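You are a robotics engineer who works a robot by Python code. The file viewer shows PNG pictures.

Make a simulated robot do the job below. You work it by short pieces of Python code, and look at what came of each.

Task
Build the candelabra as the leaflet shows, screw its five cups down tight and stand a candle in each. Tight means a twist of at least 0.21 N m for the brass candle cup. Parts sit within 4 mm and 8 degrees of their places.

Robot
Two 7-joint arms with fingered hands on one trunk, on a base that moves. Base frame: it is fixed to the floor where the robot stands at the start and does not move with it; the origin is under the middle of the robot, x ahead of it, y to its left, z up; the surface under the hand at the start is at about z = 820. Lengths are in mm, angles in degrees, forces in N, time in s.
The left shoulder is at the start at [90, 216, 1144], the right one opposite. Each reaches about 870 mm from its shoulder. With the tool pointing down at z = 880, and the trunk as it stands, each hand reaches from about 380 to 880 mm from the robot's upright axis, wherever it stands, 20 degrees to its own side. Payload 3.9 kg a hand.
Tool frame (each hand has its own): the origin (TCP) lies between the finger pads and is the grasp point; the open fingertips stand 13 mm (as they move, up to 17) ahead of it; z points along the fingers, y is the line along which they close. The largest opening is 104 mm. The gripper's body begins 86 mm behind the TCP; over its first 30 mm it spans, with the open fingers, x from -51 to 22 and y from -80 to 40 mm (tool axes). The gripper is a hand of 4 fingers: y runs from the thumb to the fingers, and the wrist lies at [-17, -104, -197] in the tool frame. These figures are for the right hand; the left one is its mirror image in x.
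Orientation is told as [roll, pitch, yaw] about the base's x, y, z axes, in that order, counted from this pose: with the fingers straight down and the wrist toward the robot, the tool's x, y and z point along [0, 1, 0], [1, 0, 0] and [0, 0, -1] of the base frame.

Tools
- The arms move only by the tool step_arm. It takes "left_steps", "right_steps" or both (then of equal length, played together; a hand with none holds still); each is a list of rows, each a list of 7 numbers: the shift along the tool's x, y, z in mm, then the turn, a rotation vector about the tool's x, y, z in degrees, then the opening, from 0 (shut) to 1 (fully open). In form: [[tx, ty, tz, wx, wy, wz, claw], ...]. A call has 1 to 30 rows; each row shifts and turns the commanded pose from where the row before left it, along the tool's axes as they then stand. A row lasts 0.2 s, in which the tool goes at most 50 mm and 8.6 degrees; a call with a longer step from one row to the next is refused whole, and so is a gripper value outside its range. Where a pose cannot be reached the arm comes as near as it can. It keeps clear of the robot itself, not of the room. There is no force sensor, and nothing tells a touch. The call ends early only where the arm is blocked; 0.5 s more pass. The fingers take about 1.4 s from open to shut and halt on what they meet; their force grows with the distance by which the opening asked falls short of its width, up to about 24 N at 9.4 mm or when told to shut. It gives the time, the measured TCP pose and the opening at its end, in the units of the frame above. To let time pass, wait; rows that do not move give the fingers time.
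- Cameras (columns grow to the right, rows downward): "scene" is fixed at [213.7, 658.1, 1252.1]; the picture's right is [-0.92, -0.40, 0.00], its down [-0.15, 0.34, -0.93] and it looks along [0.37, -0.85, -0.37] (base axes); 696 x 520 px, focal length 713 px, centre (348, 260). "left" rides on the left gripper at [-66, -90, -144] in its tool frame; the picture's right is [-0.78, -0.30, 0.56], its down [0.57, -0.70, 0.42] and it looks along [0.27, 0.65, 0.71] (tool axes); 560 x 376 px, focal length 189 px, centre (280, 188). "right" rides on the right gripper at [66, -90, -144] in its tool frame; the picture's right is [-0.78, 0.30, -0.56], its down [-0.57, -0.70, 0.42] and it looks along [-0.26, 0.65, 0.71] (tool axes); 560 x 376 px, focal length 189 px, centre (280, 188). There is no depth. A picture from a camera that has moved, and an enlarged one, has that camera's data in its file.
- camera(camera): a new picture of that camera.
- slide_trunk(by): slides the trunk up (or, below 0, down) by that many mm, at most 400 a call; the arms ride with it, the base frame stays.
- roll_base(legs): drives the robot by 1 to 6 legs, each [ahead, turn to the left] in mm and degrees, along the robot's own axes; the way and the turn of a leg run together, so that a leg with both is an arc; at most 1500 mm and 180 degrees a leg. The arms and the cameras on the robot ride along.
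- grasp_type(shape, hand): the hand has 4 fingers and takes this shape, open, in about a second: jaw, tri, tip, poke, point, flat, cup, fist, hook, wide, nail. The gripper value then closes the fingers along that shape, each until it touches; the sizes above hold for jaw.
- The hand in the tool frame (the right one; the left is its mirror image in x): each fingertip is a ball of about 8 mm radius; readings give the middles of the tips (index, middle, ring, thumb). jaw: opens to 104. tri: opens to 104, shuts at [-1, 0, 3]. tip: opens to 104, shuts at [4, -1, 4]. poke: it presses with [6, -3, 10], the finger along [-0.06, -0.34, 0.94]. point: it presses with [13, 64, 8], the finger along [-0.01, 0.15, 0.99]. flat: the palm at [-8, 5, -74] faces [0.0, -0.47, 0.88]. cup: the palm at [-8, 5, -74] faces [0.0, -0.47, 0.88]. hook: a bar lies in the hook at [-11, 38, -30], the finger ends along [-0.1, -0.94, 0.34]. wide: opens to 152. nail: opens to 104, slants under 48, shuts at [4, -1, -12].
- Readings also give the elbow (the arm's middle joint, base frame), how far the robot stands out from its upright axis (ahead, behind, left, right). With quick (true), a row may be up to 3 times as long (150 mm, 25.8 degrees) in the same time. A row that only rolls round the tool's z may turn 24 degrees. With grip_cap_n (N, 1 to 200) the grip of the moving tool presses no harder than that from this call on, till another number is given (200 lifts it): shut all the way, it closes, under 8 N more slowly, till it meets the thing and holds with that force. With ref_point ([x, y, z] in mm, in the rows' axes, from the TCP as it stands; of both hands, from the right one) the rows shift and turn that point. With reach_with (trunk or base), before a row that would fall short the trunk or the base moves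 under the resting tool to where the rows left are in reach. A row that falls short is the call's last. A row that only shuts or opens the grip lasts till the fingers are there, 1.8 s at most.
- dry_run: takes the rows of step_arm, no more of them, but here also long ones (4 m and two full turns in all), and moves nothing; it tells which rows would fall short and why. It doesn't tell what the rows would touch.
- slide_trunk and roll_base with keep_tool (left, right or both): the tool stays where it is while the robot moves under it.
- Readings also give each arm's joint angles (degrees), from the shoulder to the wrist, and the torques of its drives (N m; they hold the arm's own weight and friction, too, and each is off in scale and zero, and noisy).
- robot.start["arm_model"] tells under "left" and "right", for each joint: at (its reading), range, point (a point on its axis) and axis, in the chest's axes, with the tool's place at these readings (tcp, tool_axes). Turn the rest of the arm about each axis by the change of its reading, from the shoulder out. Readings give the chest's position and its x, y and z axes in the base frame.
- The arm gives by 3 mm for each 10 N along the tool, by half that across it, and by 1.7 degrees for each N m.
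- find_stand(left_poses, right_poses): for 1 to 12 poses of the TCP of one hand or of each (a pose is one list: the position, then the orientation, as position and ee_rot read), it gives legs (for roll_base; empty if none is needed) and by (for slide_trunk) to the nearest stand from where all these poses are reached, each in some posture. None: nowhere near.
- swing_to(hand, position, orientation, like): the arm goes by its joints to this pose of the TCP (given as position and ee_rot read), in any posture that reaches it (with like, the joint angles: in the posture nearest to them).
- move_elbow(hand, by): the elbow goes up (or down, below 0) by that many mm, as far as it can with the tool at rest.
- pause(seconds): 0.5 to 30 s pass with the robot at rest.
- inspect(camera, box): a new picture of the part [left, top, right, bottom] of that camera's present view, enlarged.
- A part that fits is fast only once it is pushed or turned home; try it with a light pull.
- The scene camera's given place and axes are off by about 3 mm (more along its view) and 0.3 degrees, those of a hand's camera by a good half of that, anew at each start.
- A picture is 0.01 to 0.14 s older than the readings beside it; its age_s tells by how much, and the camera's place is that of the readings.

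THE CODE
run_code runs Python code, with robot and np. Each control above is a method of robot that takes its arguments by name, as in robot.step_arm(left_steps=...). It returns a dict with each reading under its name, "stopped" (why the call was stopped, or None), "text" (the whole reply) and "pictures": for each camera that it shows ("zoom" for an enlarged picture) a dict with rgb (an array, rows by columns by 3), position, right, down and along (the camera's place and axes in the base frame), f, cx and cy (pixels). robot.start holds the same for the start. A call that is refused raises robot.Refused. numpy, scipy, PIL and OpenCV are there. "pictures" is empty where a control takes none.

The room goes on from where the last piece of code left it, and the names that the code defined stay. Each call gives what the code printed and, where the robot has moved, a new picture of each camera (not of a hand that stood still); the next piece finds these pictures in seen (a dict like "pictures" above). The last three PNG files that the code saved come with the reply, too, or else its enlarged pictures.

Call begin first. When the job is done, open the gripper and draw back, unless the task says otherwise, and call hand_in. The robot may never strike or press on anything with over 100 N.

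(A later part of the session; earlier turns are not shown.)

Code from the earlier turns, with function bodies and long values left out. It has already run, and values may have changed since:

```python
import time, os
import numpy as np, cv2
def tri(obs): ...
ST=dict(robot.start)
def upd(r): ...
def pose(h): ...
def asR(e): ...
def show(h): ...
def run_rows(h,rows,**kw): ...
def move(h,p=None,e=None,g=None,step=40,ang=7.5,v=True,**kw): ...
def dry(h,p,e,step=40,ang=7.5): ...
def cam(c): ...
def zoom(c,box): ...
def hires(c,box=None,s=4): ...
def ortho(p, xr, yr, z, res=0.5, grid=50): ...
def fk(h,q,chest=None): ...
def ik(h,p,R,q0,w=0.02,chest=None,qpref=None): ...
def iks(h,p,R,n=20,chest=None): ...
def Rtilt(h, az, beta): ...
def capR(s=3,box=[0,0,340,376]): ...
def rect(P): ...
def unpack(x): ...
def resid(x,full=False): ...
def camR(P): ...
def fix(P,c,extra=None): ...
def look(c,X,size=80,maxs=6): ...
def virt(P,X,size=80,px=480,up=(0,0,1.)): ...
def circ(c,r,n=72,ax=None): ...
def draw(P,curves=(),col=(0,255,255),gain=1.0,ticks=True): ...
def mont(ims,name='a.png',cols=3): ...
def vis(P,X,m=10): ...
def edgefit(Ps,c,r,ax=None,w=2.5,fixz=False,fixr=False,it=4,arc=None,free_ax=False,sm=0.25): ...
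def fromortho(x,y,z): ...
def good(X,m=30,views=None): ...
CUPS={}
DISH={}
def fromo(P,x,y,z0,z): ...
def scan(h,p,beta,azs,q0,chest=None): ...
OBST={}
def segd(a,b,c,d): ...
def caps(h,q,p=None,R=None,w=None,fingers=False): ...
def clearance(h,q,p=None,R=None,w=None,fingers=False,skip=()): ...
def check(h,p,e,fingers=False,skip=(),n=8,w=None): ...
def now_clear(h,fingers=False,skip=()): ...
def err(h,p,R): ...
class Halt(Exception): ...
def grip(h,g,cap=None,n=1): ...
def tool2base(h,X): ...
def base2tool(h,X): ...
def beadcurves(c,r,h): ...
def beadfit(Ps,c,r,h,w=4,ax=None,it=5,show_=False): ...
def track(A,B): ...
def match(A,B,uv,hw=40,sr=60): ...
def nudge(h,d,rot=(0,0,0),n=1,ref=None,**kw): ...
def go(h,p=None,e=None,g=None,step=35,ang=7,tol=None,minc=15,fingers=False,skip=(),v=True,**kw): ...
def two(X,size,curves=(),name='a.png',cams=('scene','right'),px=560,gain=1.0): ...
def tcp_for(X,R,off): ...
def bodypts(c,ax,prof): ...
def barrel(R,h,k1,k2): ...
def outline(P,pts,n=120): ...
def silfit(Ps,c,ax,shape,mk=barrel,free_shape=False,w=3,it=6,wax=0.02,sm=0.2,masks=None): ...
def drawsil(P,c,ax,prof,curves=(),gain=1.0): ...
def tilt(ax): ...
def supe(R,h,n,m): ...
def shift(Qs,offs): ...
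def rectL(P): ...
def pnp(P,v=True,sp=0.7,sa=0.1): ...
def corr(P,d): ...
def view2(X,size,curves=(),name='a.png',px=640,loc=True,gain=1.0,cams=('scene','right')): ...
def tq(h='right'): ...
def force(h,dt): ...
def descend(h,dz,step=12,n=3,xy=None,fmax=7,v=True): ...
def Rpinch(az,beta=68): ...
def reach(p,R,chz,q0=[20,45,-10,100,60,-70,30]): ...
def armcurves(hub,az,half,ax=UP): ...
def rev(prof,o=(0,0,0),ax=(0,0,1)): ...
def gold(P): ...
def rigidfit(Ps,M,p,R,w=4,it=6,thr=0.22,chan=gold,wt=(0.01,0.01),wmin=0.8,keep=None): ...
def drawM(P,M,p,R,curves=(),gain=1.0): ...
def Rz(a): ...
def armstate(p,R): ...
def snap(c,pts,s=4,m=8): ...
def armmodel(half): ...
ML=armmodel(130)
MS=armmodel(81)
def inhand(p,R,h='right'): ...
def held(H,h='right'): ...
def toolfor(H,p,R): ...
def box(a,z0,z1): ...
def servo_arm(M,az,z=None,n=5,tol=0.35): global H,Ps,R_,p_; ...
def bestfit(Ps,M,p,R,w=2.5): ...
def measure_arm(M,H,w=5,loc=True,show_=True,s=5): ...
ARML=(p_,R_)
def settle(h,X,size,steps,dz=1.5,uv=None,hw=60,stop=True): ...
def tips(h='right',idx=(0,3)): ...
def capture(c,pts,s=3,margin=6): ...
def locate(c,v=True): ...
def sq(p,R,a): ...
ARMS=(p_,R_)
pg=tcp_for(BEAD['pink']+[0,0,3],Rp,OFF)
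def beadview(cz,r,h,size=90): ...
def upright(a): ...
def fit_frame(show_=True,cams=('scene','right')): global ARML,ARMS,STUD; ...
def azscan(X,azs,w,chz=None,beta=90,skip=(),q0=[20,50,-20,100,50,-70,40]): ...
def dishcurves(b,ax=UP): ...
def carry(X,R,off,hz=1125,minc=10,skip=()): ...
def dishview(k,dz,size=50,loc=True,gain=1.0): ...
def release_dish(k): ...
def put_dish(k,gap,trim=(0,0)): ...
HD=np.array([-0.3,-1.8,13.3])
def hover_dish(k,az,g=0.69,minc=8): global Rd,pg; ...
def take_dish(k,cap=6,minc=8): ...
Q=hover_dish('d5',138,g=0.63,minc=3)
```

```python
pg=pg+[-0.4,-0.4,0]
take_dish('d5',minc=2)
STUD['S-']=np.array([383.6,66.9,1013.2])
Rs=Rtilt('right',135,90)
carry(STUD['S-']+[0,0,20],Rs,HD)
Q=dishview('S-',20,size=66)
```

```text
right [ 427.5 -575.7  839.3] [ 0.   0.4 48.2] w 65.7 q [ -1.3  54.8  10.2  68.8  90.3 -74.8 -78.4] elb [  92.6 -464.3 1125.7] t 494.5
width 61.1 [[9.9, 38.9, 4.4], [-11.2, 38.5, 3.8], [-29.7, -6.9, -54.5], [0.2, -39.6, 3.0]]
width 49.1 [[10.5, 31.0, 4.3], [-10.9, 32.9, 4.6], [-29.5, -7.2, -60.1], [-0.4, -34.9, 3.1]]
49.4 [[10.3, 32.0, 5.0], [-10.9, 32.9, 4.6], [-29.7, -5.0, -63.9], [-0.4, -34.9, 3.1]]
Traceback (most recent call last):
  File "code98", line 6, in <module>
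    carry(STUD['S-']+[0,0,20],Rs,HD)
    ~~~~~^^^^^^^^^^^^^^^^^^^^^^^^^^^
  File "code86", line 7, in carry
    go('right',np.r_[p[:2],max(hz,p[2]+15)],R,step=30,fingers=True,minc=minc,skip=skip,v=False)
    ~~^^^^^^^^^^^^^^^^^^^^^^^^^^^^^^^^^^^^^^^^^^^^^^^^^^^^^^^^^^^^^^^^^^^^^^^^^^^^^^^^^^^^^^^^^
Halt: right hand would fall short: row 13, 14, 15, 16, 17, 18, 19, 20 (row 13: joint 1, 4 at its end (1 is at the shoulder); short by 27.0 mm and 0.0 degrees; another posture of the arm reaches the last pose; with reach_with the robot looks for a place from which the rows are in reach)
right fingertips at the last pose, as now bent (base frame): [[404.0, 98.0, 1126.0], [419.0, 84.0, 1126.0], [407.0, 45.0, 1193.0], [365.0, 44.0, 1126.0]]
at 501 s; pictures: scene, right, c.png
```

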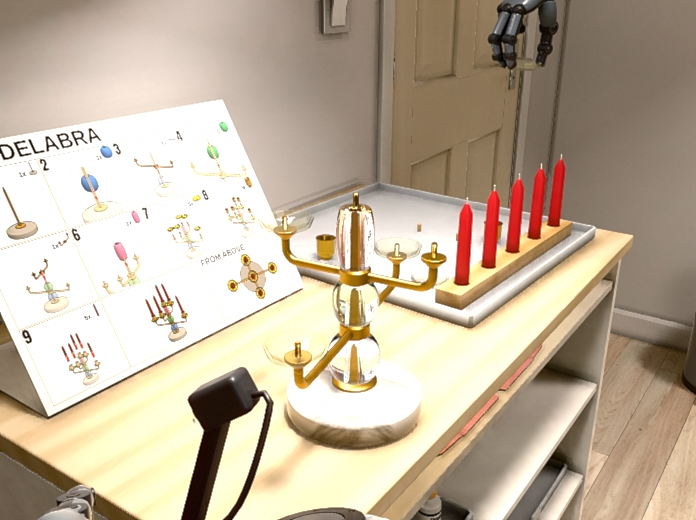

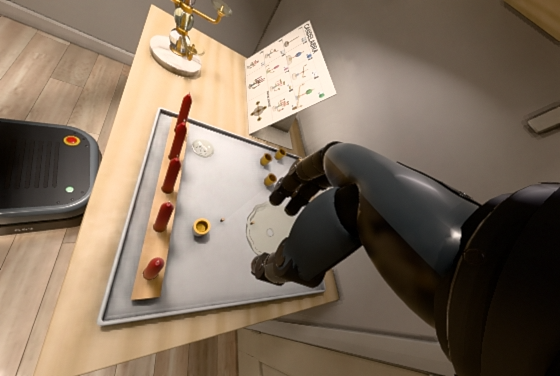

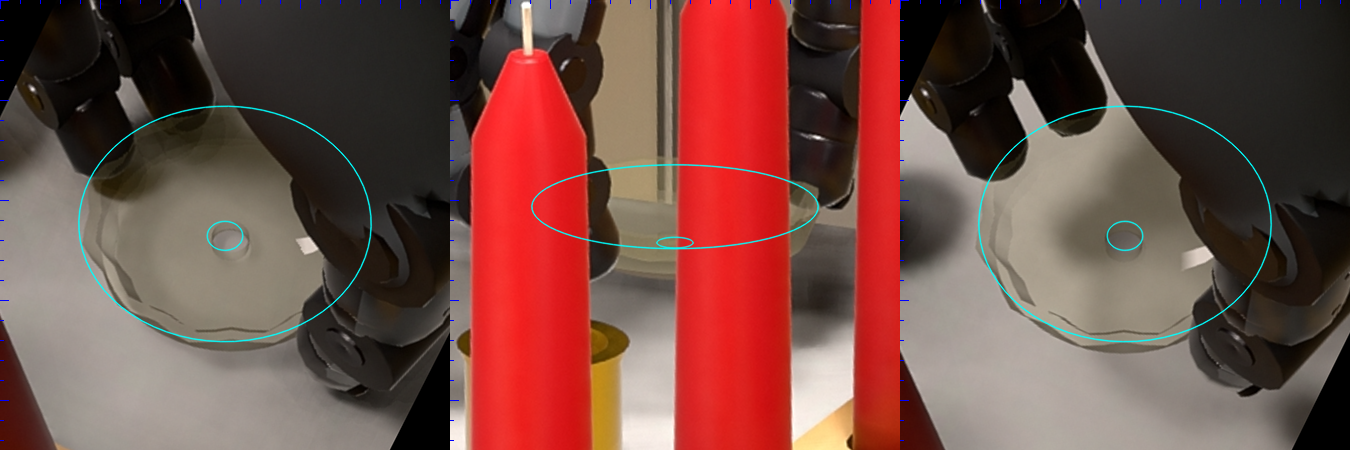

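```python
go('right',[560,-330,1130],Rtilt('right',130,90),step=30)
go('right',[520,0,1130],Rtilt('right',130,90),step=30)
carry(STUD['S-']+[0,0,20],Rs,HD)
Q=dishview('S-',20,size=66)
```

```text
right [ 560.  -329.5 1132.1] err [ 0.  -0.5 -2.1] [-0.1  0.   0.2] w 48.3 q [ 22  74  -6 111  88 -73 -10] clear 227 palm leaf11
right [ 521.1    0.6 1129.9] err [-1.1 -0.6  0.1] [-0.1  0.2 -0.3] w 48.2 q [ 52  44 -44 124  53 -82  37] clear 143 palm stem
right [ 384.6   68.8 1046.6] err [ 0.1 -0.4 -0.1] [ 0.1 -0.3  0.1] w 48.3 q [ 46  38 -66 138  31 -82  52] clear 16 thumb S1
pnp 45 [-0.01 -0.63 -0.2   0.08 -0.06 -0.08] res 0.03 sd [0.16 0.43 0.47 0.03 0.05 0.04]
at 512 s; pictures: scene, right, a.png
```

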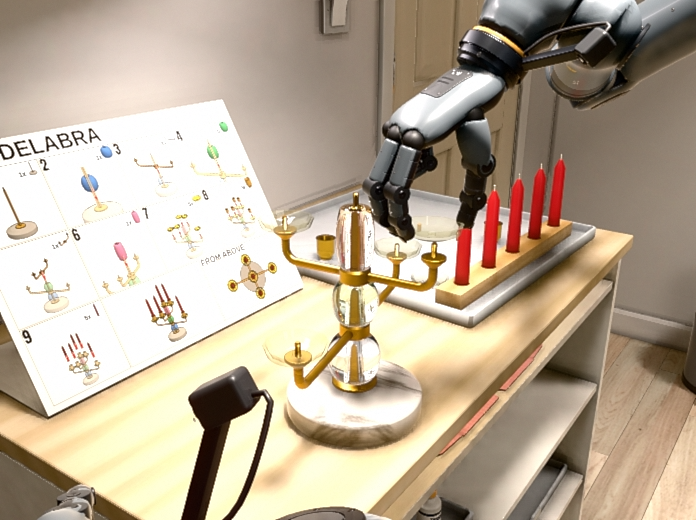

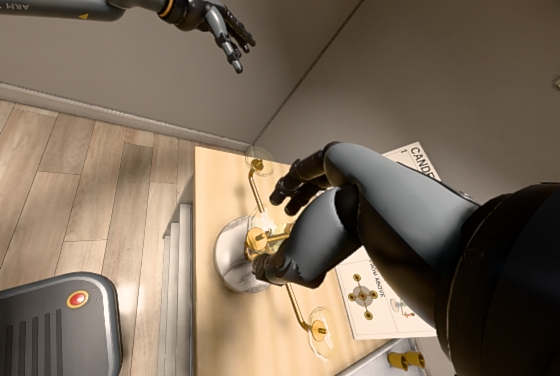

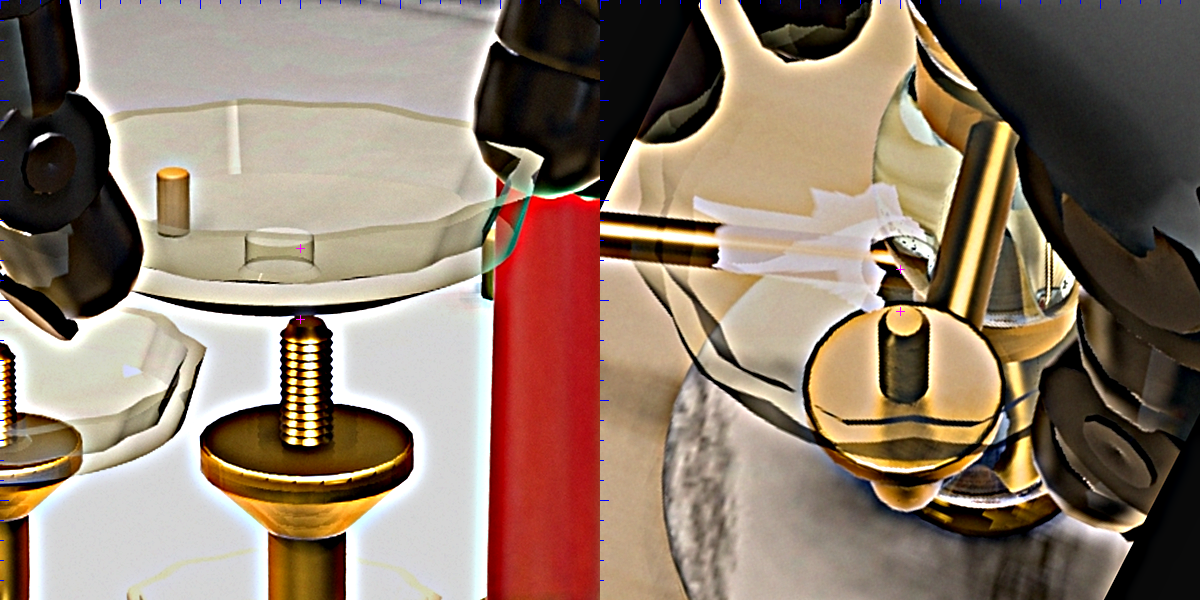

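```python
STUD['S-']=tri([(Q[0],306.5,442),(Q[1],305,386)])[0];print(STUD['S-'])
nudge('right',0.9*shift(Q,[2.9,0.4])+[0,0,-2.5]);Q=dishview('S-',18,loc=False)
```

```text
[ 382.94   66.2  1013.19]
at 513 s; pictures: scene, a.png
```

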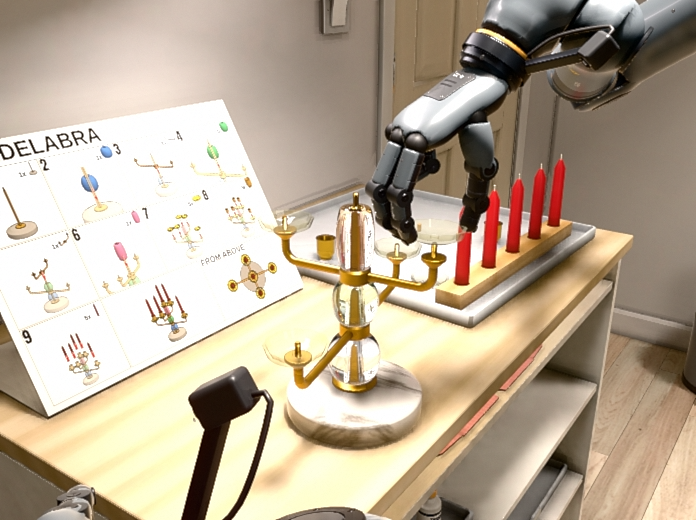

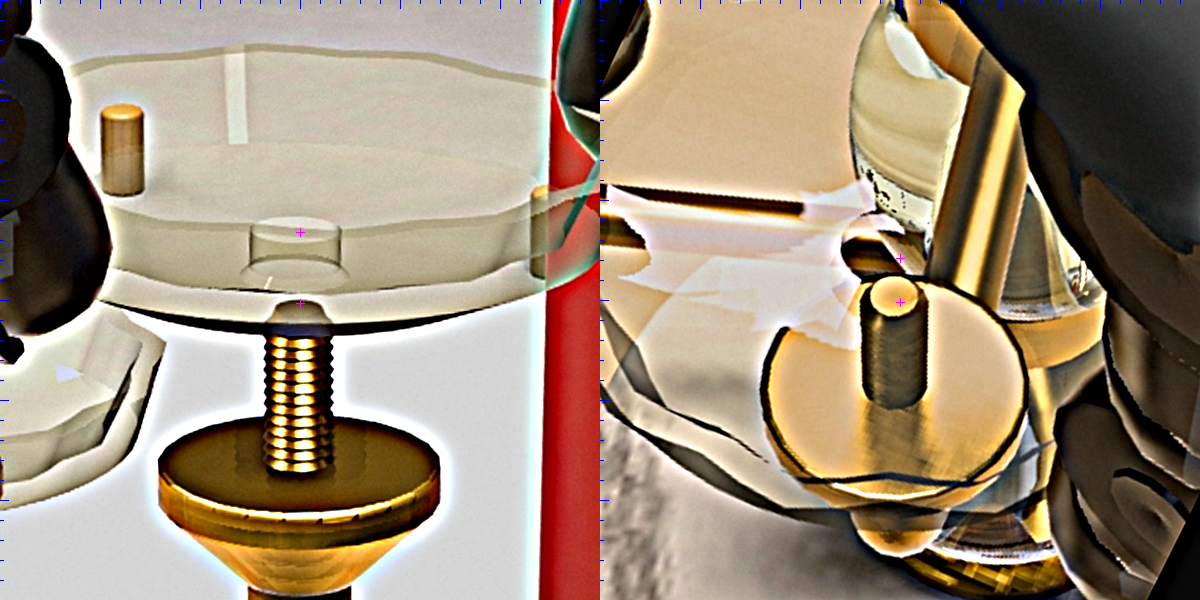

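```python
put_dish('S-',18,(0.25,0.6))
```

```text
[382.6, 66.1, 1038.3] [-0.5  6.3 -1. ] 48.3
[381.4, 66.7, 1035.6] [ 0.8  5.3 -0.2] 48.2
[382.4, 66.9, 1030.8] [1.  5.5 1.1] 48.2
[382.5, 65.8, 1026.9] [0.2 1.4 0.2] 48.0
[381.3, 65.6, 1025.4] [-0.9  4.9  0.8] 48.3
at 517 s; pictures: scene, right, c.png
```

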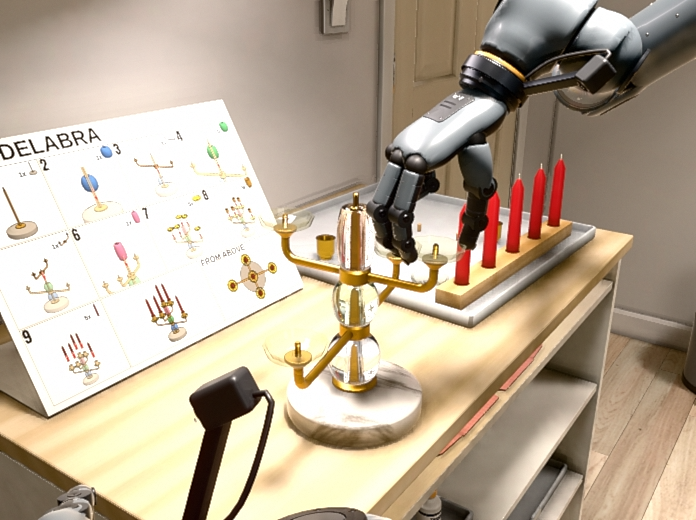

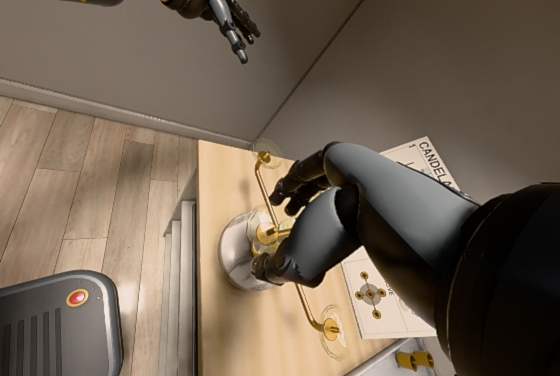

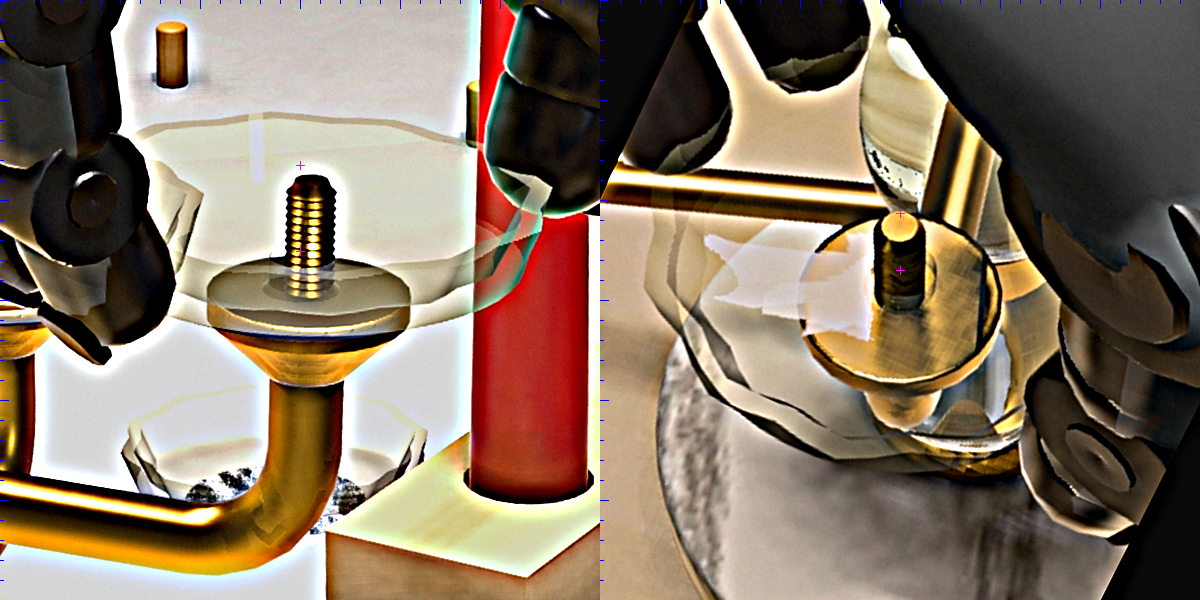

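```python
nudge('right',[0.4,0,1.0])
release_dish('S-')
go('right',[500,-20,1130],Rtilt('right',160,90),step=30)
Q=hover_dish('d4',184,g=0.65,minc=8)
```

```text
width 59.7 [[10.5, 36.8, 3.5], [-11.1, 37.7, 2.9], [-29.7, -6.6, -55.2], [0.5, -38.5, 2.7]]
width 69.6 [[10.7, 42.0, 4.5], [-10.9, 43.0, 3.9], [-30.2, -7.3, -53.9], [0.4, -44.1, 2.6]]
right [ 502.   -22.  1129.7] err [-2.   2.   0.3] [-0.2 -0.2  0.3] w 69.9 q [ 50  49 -37 123  78 -76   2] clear 140 palm stem
right [ 487.1 -284.1 1130.4] err [-0.1 -0.4 -0.7] [-0.2  0.2  0. ] w 67.7 q [ 28  70  -7 108 114 -94 -55] clear 144 index cand0
right [ 487.7 -284.9  877. ] err [-0.7  0.4 -0.7] [ 0.1  0.  -0. ] w 67.7 q [ 17  56 -24  96  93 -78 -75] clear 22 index2 cand0
at 530 s; pictures: scene, right, b.png, a.png
```

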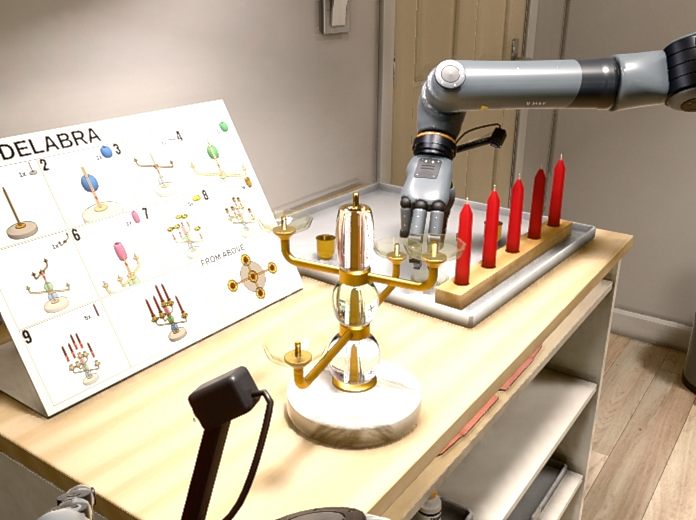

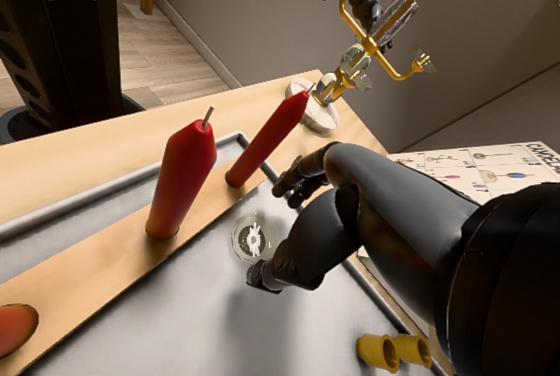

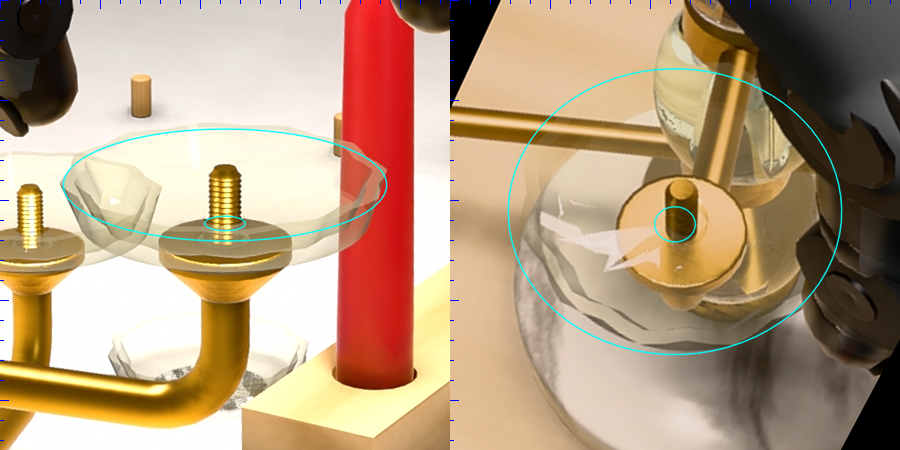

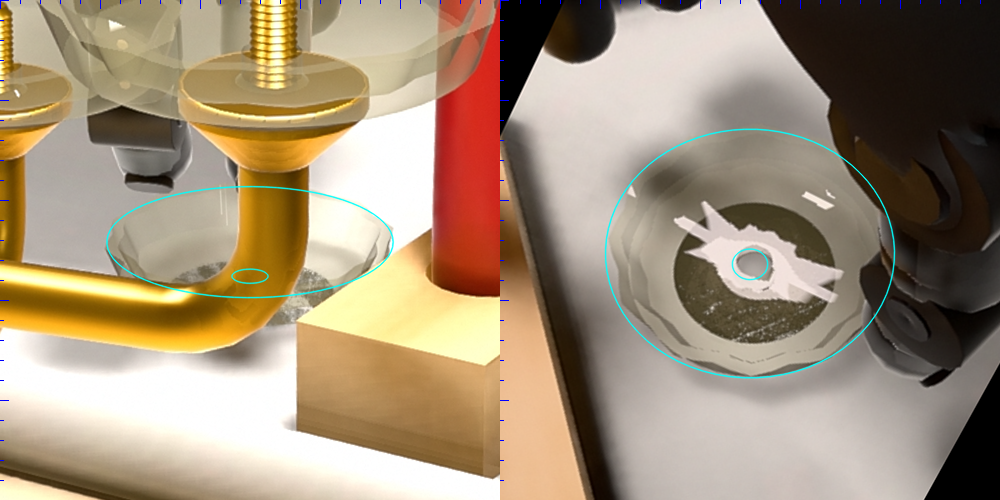

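```python
take_dish('d4',minc=6)
go('right',np.r_[pose('right')[0][:2],1130],fingers=True,minc=10)
go('right',[520,-60,1130],Rtilt('right',140,90),step=30)
Rs=Rtilt('right',130,90)
carry(STUD['C']+[0,0,20],Rs,HD,minc=5)
Q=dishview('C',20,size=66)
```

```text
right [ 486.8 -284.7  841.9] [ 0.   0.1 94. ] w 67.7 q [ 17.   52.7 -26.3  90.9  91.2 -76.  -78.9] elb [ 172.  -438.1 1121.7] t 533.3
width 60.6 [[9.9, 37.7, 3.9], [-11.2, 37.5, 3.6], [-30.2, -7.3, -53.9], [0.0, -38.5, 2.7]]
width 49.6 [[10.6, 31.6, 4.0], [-11.0, 31.7, 3.2], [-30.2, -6.9, -57.8], [-0.1, -35.3, 2.6]]
49.1 [[10.6, 31.6, 4.0], [-10.8, 31.0, 4.1], [-28.9, -3.3, -65.3], [-0.1, -35.3, 2.6]]
right [ 484.6 -285.9 1129.6] err [2.8 1.8 0.4] [ 0.  -0.1 -0. ] w 49.1 q [ 28  71  -7 108 114 -94 -55] clear 142 index cand0
right [ 520.4  -56.3 1127.7] err [-0.4 -3.7  2.3] [0.1 0.2 0. ] w 48.8 q [ 47  54 -37 126  66 -76  20] clear 165 palm stem
right [ 466.3   60.5 1082.1] err [-0.4  0.4  0. ] [ 0.3  0.1 -0.1] w 48.6 q [ 52  38 -57 128  41 -82  48] clear 19 thumb stem
pnp 55 [ 0.   -0.88 -0.57 -0.05  0.01 -0.07] res 0.02 sd [0.17 0.33 0.33 0.02 0.04 0.03]
at 547 s; pictures: scene, right, c.png, a.png
```

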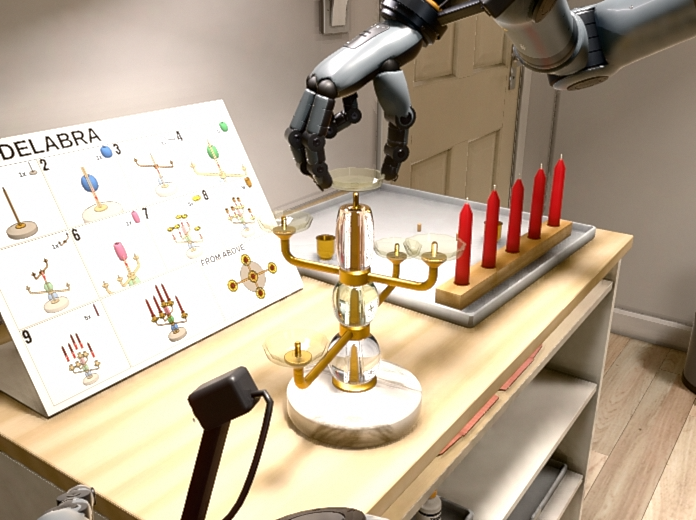

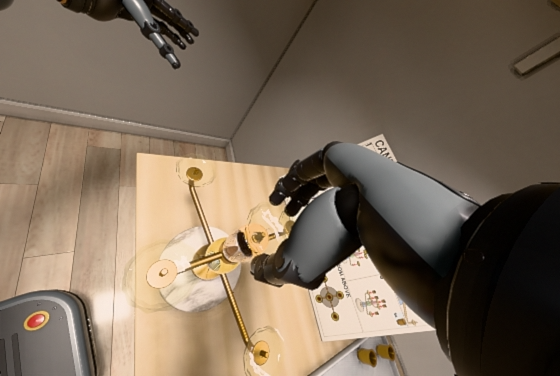

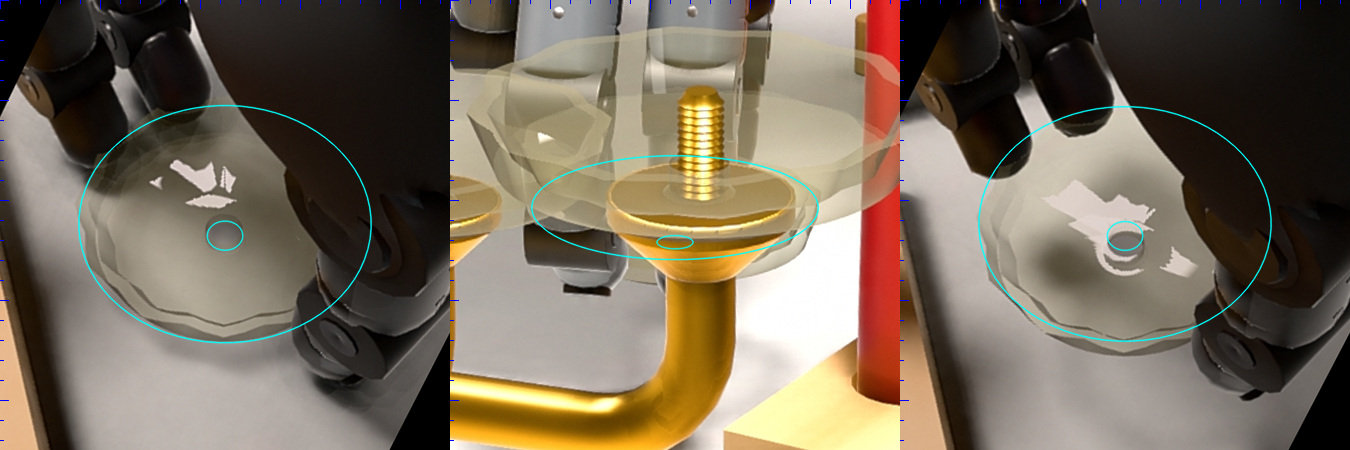

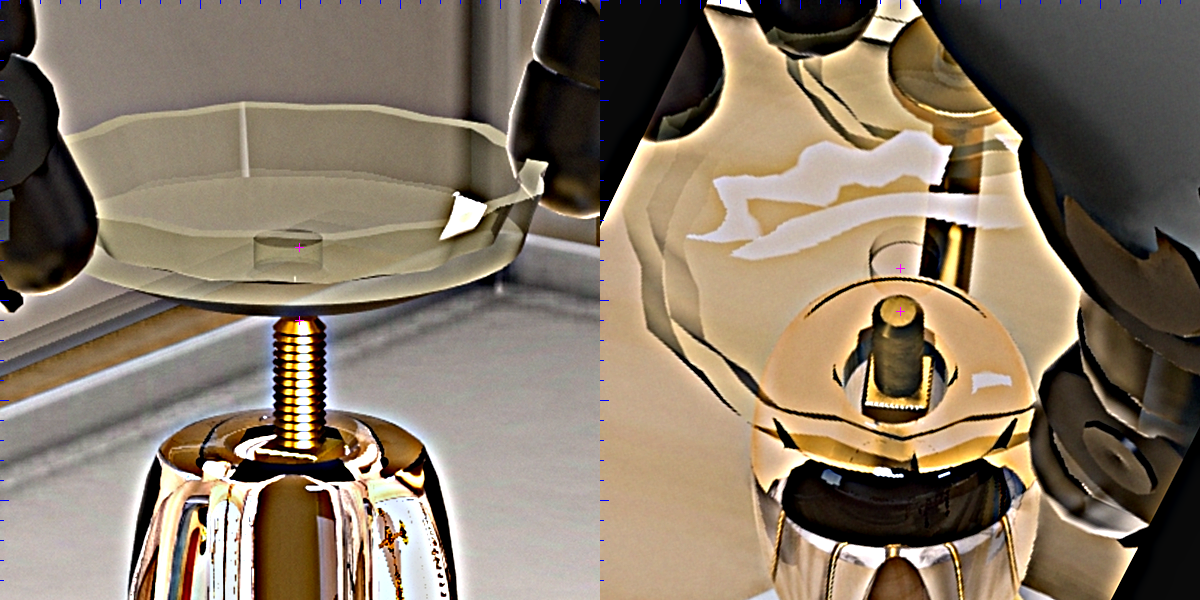

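```python
nudge('right',0.9*shift(Q,[1.25,-0.6])+[0,0,-2.5]);Q=dishview('C',18,loc=False)
```

```text
at 547 s; pictures: scene, a.png
```

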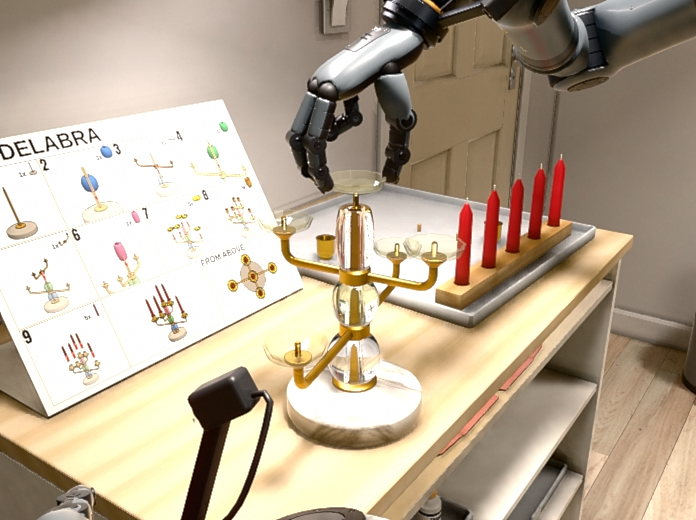

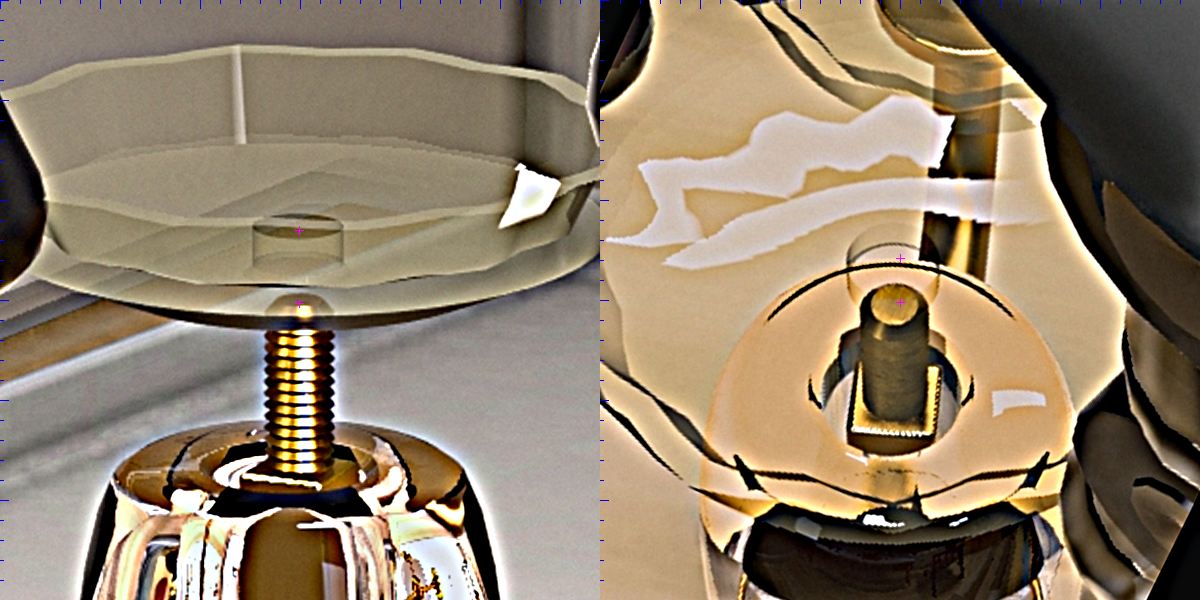

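```python
put_dish('C',17.6,(0.15,0.1))
release_dish('C')
for k in STUD: OBST['dish'+k]=(STUD[k]+[0,0,6],STUD[k]+[0,0,6.1],29)
go('right',[500,10,1150],Rtilt('right',115,90))
fit_frame()
```

```text
[465.1, 60.4, 1074.5] [2.6 3.4 0.1] 48.6
[464.9, 60.5, 1072.2] [1.  0.2 0.3] 48.6
[463.4, 60.7, 1068.8] [2.4 4.2 0.4] 48.6
[464.9, 61.0, 1066.3] [1.7 0.1 0.1] 48.6
[465.4, 61.8, 1063.7] [1.5 0.  1.6] 48.6
width 59.6 [[10.6, 37.2, 4.5], [-11.3, 37.6, 3.5], [-30.9, -7.0, -55.0], [0.0, -39.2, 3.3]]
width 69.0 [[11.4, 43.0, 3.7], [-10.9, 43.0, 3.9], [-30.0, -7.4, -53.9], [-0.1, -44.3, 3.0]]
right [ 500.8    9.5 1150.4] err [-0.8  0.5 -0.4] [-0.5 -0.1  0.2] w 69.8 q [ 56  42 -47 128  47 -92  57] clear 134 palm dishC
hub [464.68  59.42 927.38] az 90.9 tilt [ 0.25 -0.11] (461, 0.09)
hub [464.59  59.25 987.69] az 176.3 tilt [-0.31 -0.39] (420, 0.16)
{'L+': array([462.84, 189.36, 953.45]), 'L-': array([466.73, -70.61, 952.92]), 'S-': array([ 383.62,   64.36, 1013.08]), 'S+': array([ 545.27,   53.78, 1013.89]), 'C': array([ 464.72,   59.53, 1048.8 ])}
at 556 s; pictures: scene, right, c.png, b.png, a.png
```

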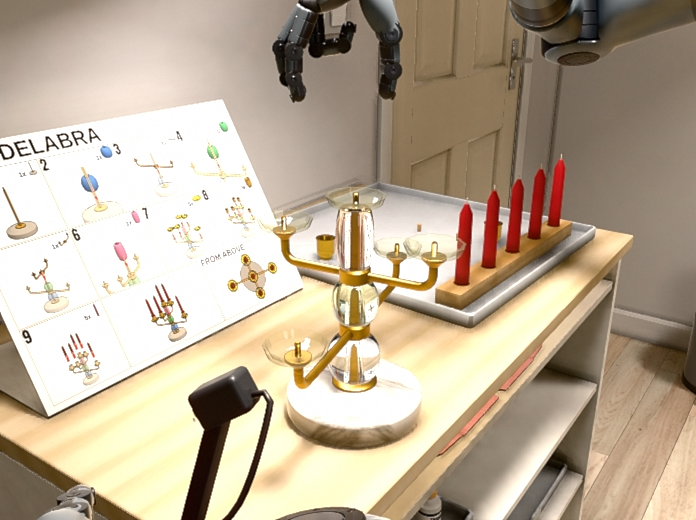

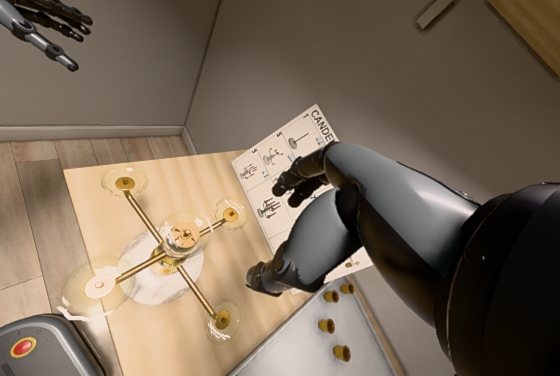

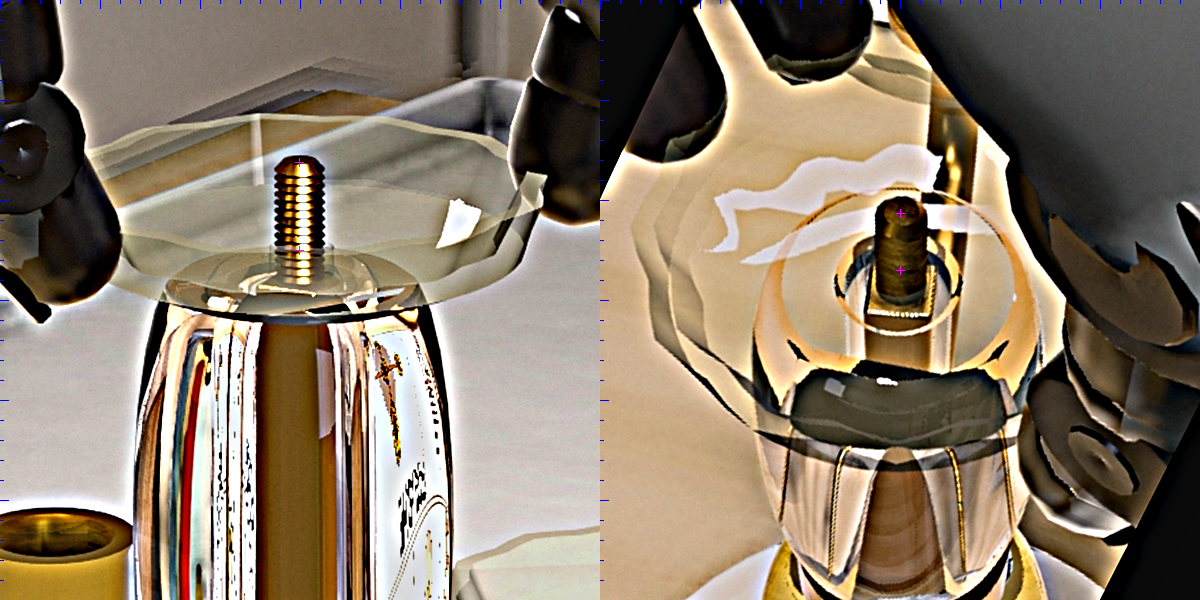

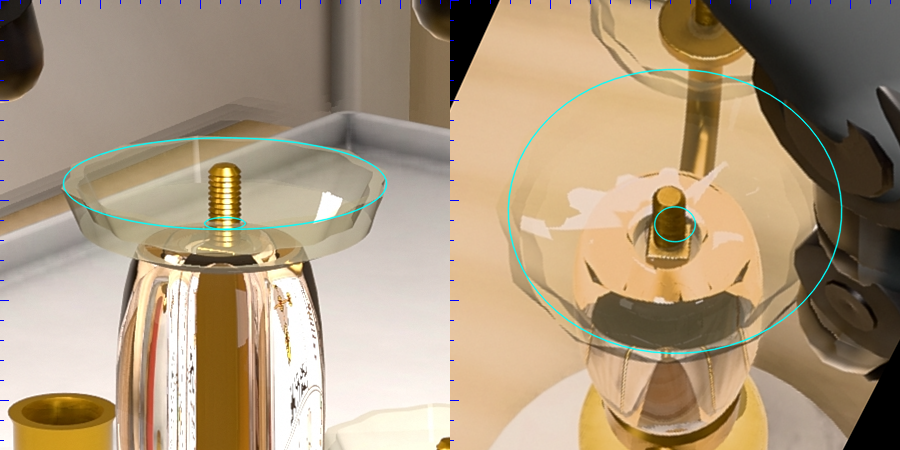

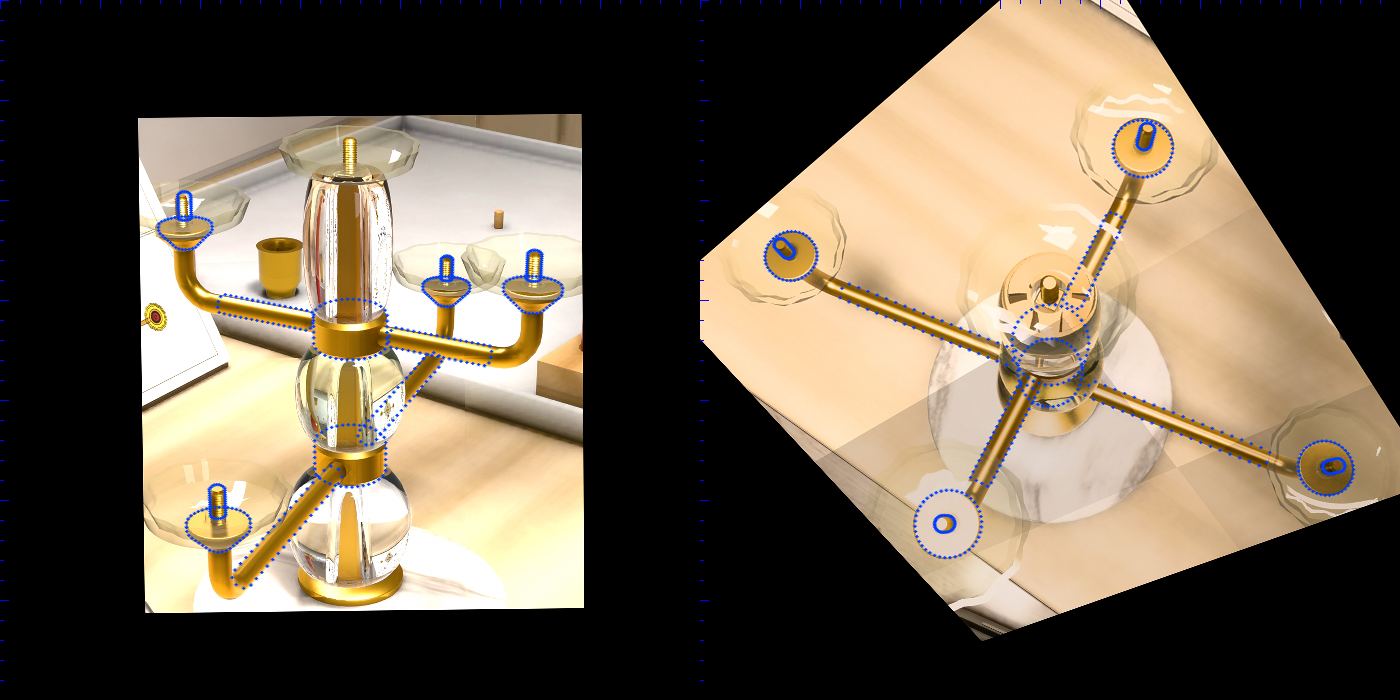

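```python
Rs=Rtilt('right',112,90);k='L-'
p=tcp_for(STUD[k]+[0,0,10],Rs,[-0.3,-1,4.1])
go('right',np.r_[p[:2],1130],Rs,g=0.69,fingers=True)
go('right',p+[0,0,30],Rs,step=20,tol=1,fingers=True,skip=('dishL-','L-1','barL'))
go('right',p,Rs,step=8,tol=1,fingers=True,skip=('dishL-','L-1','barL'))
grip('right',0.59,cap=4);grip('right',0,cap=4,n=1)
def long_az():
    pts=np.concatenate(ML)[::30]@ARML[1].T+ARML[0];P=snap('scene',pts,5,25)
    out=[rigidfit([P],ML,[464.7,59.5,927.4],Rz(az),w=2.5,it=7,wt=(20,0.01)) for az in [85,87,89,91]];p_,R_,q_=max(out,key=lambda a:a[2][0]*(1-a[2][1]));print(armstate(p_,R_),q_)
    return np.degrees(np.arctan2(R_[1,0],R_[0,0]))
az=long_az()
for i in range(3):
    if abs(az-87)<0.4: break
    d=np.radians(87-az)*130;nudge('right',[d,0,0],n=max(1,int(abs(d)/2)));az=long_az()
grip('right',0.58);grip('right',0.69);nudge('right',[0,0,30],n=4)
go('right',np.r_[pose('right')[0][:2],1130],fingers=True,minc=5)
go('right',[500,10,1150],Rtilt('right',115,90))
ARML=(ARML[0],Rz(87));fit_frame()
```

```text
right [ 469.3  -68.9 1130.9] err [-1.8 -1.1 -0.9] [ 0.3  0.  -0.3] w 69.8 q [ 44  56 -40 141  48 -90  56] clear 93 index dishC
right [467.1 -69.8 996.7] err [ 0.4 -0.2  0.3] [-0.   0.1  0.1] w 69.8 q [ 30  54 -54 136  25 -75  56] clear 58 index dishS+
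right [468.1 -69.8 967.4] err [-0.6 -0.2 -0.4] [-0.   0.1  0.1] w 69.8 q [ 28  54 -57 132  21 -71  56] clear 58 index dishS+
width 60.9 [[9.7, 39.2, 3.9], [-11.8, 38.7, 3.8], [-30.0, -7.4, -53.9], [0.4, -39.4, 2.4]]
width 51.0 [[10.3, 32.2, 3.5], [-11.1, 32.8, 3.2], [-30.4, -6.6, -55.3], [-0.3, -36.9, 2.9]]
hub [464.7   59.5  927.39] az 91.6 tilt [-0.08 -0.01] (270, 0.15)
hub [464.34  59.5  927.4 ] az 88.0 tilt [-0.25  0.13] (246, 0.1)
hub [464.27  59.5  927.4 ] az 86.7 tilt [ 0.09 -0.  ] (228, 0.1)
width 60.5 [[9.8, 37.0, 4.3], [-11.5, 38.2, 4.4], [-30.2, -6.6, -56.4], [-0.3, -39.3, 3.2]]
width 71.7 [[10.7, 43.1, 4.2], [-10.6, 42.7, 3.5], [-29.8, -7.2, -54.1], [0.4, -44.7, 3.5]]
right [ 455.8  -71.3 1130.2] err [ 0.1  0.  -0.2] [0. 0. 0.] w 72.1 q [ 40  54 -38 144  46 -93  56] clear 92 index dishC
right [ 498.9    8.4 1150.1] err [ 1.1  1.6 -0.1] [ 0.2 -0.2  0.2] w 72.1 q [ 55  40 -46 128  46 -94  56] clear 134 palm dishC
hub [464.13  59.57 927.44] az 86.4 tilt [ 0.16 -0.04] (436, 0.1)
hub [464.18  59.46 987.83] az 171.8 tilt [-0.58 -0.21] (404, 0.13)
{'L+': array([472.46, 189.29, 953.31]), 'L-': array([455.96, -70.19, 953.16]), 'S-': array([ 383.75,   70.93, 1012.86]), 'S+': array([ 544.08,   47.79, 1014.4 ]), 'C': array([ 464.72,   59.53, 1048.8 ])}
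at 571 s; pictures: scene, a.png
```

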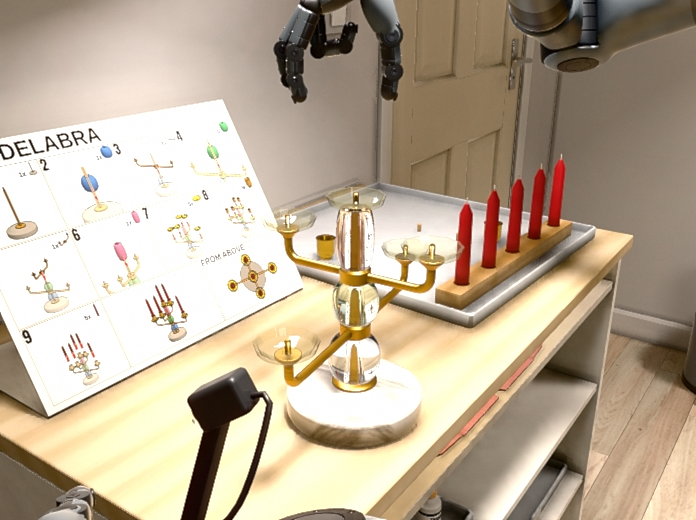

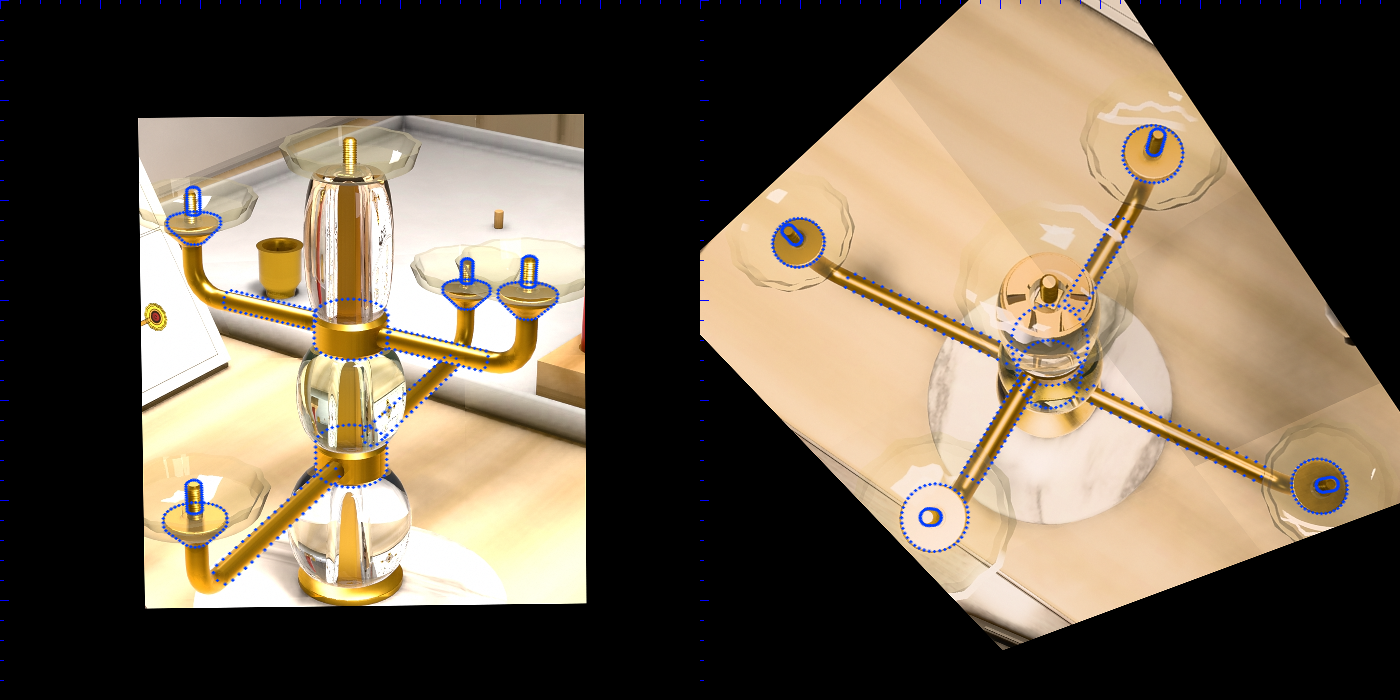

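```python
def arm_az(M,A,z,azs):
    pts=np.concatenate(M)[::30]@A[1].T+A[0];P=snap('scene',pts,5,25)
    out=[rigidfit([P],M,np.r_[A[0][:2],z],Rz(az),w=2.5,it=7,wt=(20,0.01)) for az in azs];p_,R_,q_=max(out,key=lambda a:a[2][0]*(1-a[2][1]));print(armstate(p_,R_),q_)
    return np.degrees(np.arctan2(R_[1,0],R_[0,0]))%360
for k in STUD: OBST['dish'+k]=(STUD[k]+[0,0,6],STUD[k]+[0,0,6.1],29)
Rs=Rtilt('right',150,90);k='S+'
p=tcp_for(STUD[k]+[0,0,10],Rs,[-0.3,-1.5,4.1]);sk=('dishS+','S-1','barS')
go('right',np.r_[p[:2],1130],Rs,g=0.67,fingers=True)
go('right',p+[0,0,30],Rs,step=20,tol=1,fingers=True,skip=sk,minc=5)
go('right',p,Rs,step=8,tol=1,fingers=True,skip=sk,minc=5)
grip('right',0.59,cap=4);grip('right',0,cap=4,n=1)
az=arm_az(MS,ARMS,987.8,[170,172,174])
for i in range(3):
    if abs(az-177)<0.6: break
    d=np.radians(177-az)*81;nudge('right',[0.08*d,d,0],n=max(1,int(abs(d)/2)));az=arm_az(MS,ARMS,987.8,[173,175,177,179])
grip('right',0.58);grip('right',0.67);nudge('right',[0,0,30],n=4)
go('right',np.r_[pose('right')[0][:2],1130],fingers=True,minc=5)
go('right',[500,10,1150],Rtilt('right',115,90))
ARMS=(ARMS[0],Rz(177));fit_frame()
for k in STUD: OBST['dish'+k]=(STUD[k]+[0,0,6],STUD[k]+[0,0,6.1],29)
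for k,c_ in CUPS.items(): print(k,azscan([c_[0],c_[1],850],[-20,10,40,70,100,130,160,190],46,skip=(k,)))
```

```text
right [ 545.2   53.1 1128.4] err [-0.6 -3.9  1.6] [-0.2  0.1 -0.5] w 69.9 q [ 59  36 -45 110  65 -76  13] clear 63 thumb dishC
right [ 545.5   49.6 1058.6] err [-0.9 -0.4 -0.1] [-0.3 -0.2 -0. ] w 69.9 q [ 52  35 -50 110  58 -70  12] clear 36 thumb dishC
right [ 543.8   48.3 1029. ] err [ 0.8  0.9 -0.5] [ 0.2  0.1 -0. ] w 69.9 q [ 50  35 -52 109  56 -67  11] clear 36 thumb2 dishC
width 62.0 [[10.6, 37.1, 4.2], [-10.8, 39.3, 4.4], [-29.8, -7.2, -54.1], [-1.2, -39.2, 3.2]]
width 50.0 [[10.1, 32.8, 4.0], [-11.1, 32.0, 3.8], [-30.0, -6.8, -57.0], [0.0, -34.7, 2.8]]
hub [464.42  59.46 987.34] az 172.5 tilt [-0.34  1.12] (259, 0.15)
hub [464.19  59.46 987.16] az 175.4 tilt [-0.33  1.61] (254, 0.11)
hub [464.18  59.46 987.21] az 177.5 tilt [-0.25  1.5 ] (250, 0.11)
width 60.5 [[9.3, 36.3, 3.4], [-10.8, 38.2, 4.0], [-30.0, -6.6, -55.0], [-0.2, -38.8, 3.4]]
width 68.7 [[10.8, 41.9, 4.0], [-10.7, 42.3, 4.4], [-29.8, -7.0, -53.9], [-0.1, -42.7, 2.5]]
right [ 544.7   58.5 1130.2] err [ 1.4  0.4 -0.2] [-0.  -0.1  0. ] w 68.8 q [ 59  34 -45 110  64 -77  14] clear 61 thumb dishC
right [ 500.     9.2 1149.4] err [0.  0.8 0.6] [-0.4  0.4 -0.1] w 68.8 q [ 55  40 -46 128  45 -93  55] clear 133 palm dishC
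hub [464.17  59.49 927.54] az 86.4 tilt [0.18 0.03] (454, 0.1)
hub [464.6   59.72 987.56] az 176.5 tilt [-0.04 -0.42] (429, 0.17)
{'L+': array([472.47, 189.25, 953.23]), 'L-': array([456.03, -70.23, 953.44]), 'S-': array([ 383.74,   64.52, 1013.34]), 'S+': array([ 545.43,   54.56, 1013.38]), 'C': array([ 464.72,   59.53, 1048.8 ])}
c1 -20:X m19 c-51(fore) | 10:X m19 c-52(fore) | 40:X m19 c-6(fore) | 70:X m19 c-12(cam) | 100:X m19 c28(thumb) | 130:X m19 c45(thumb) | 160:X m19 c43(index) | 190:X m19 c26(index)
c2 -20:X m19 c-43(wrist) | 10:X m19 c-18(wrist) | 40:ok m34 c-9(cam) | 70:ok m48 c15(middle) | 100:ok m48 c13(thumb) | 130:X m19 c15(thumb) | 160:X m19 c29(thumb) | 190:X m19 c30(palm)
c3 -20:X m19 c11(index) | 10:ok m27 c-4(cam) | 40:ok m41 c18(ring) | 70:ok m58 c16(index) | 100:ok m67 c11(index) | 130:ok m60 c10(middle) | 160:X m20 c14(thumb) | 190:X m19 c15(thumb)
c4 -20:X m19 c14(thumb) | 10:ok m31 c15(thumb) | 40:ok m46 c28(thumb) | 70:ok m63 c45(thumb) | 100:ok m69 c34(index) | 130:ok m51 c17(index) | 160:X m19 c10(index) | 190:X m19 c10(middle)
c5 -20:ok m9 c15(wrist) | 10:ok m27 c-3(wrist) | 40:ok m37 c-22(wrist) | 70:ok m37 c-28(wrist) | 100:ok m40 c-22(cam) | 130:ok m52 c8(wrist) | 160:ok m32 c-3(cam) | 190:ok m17 c35(cam)
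at 585 s; pictures: scene, right, a.png
```

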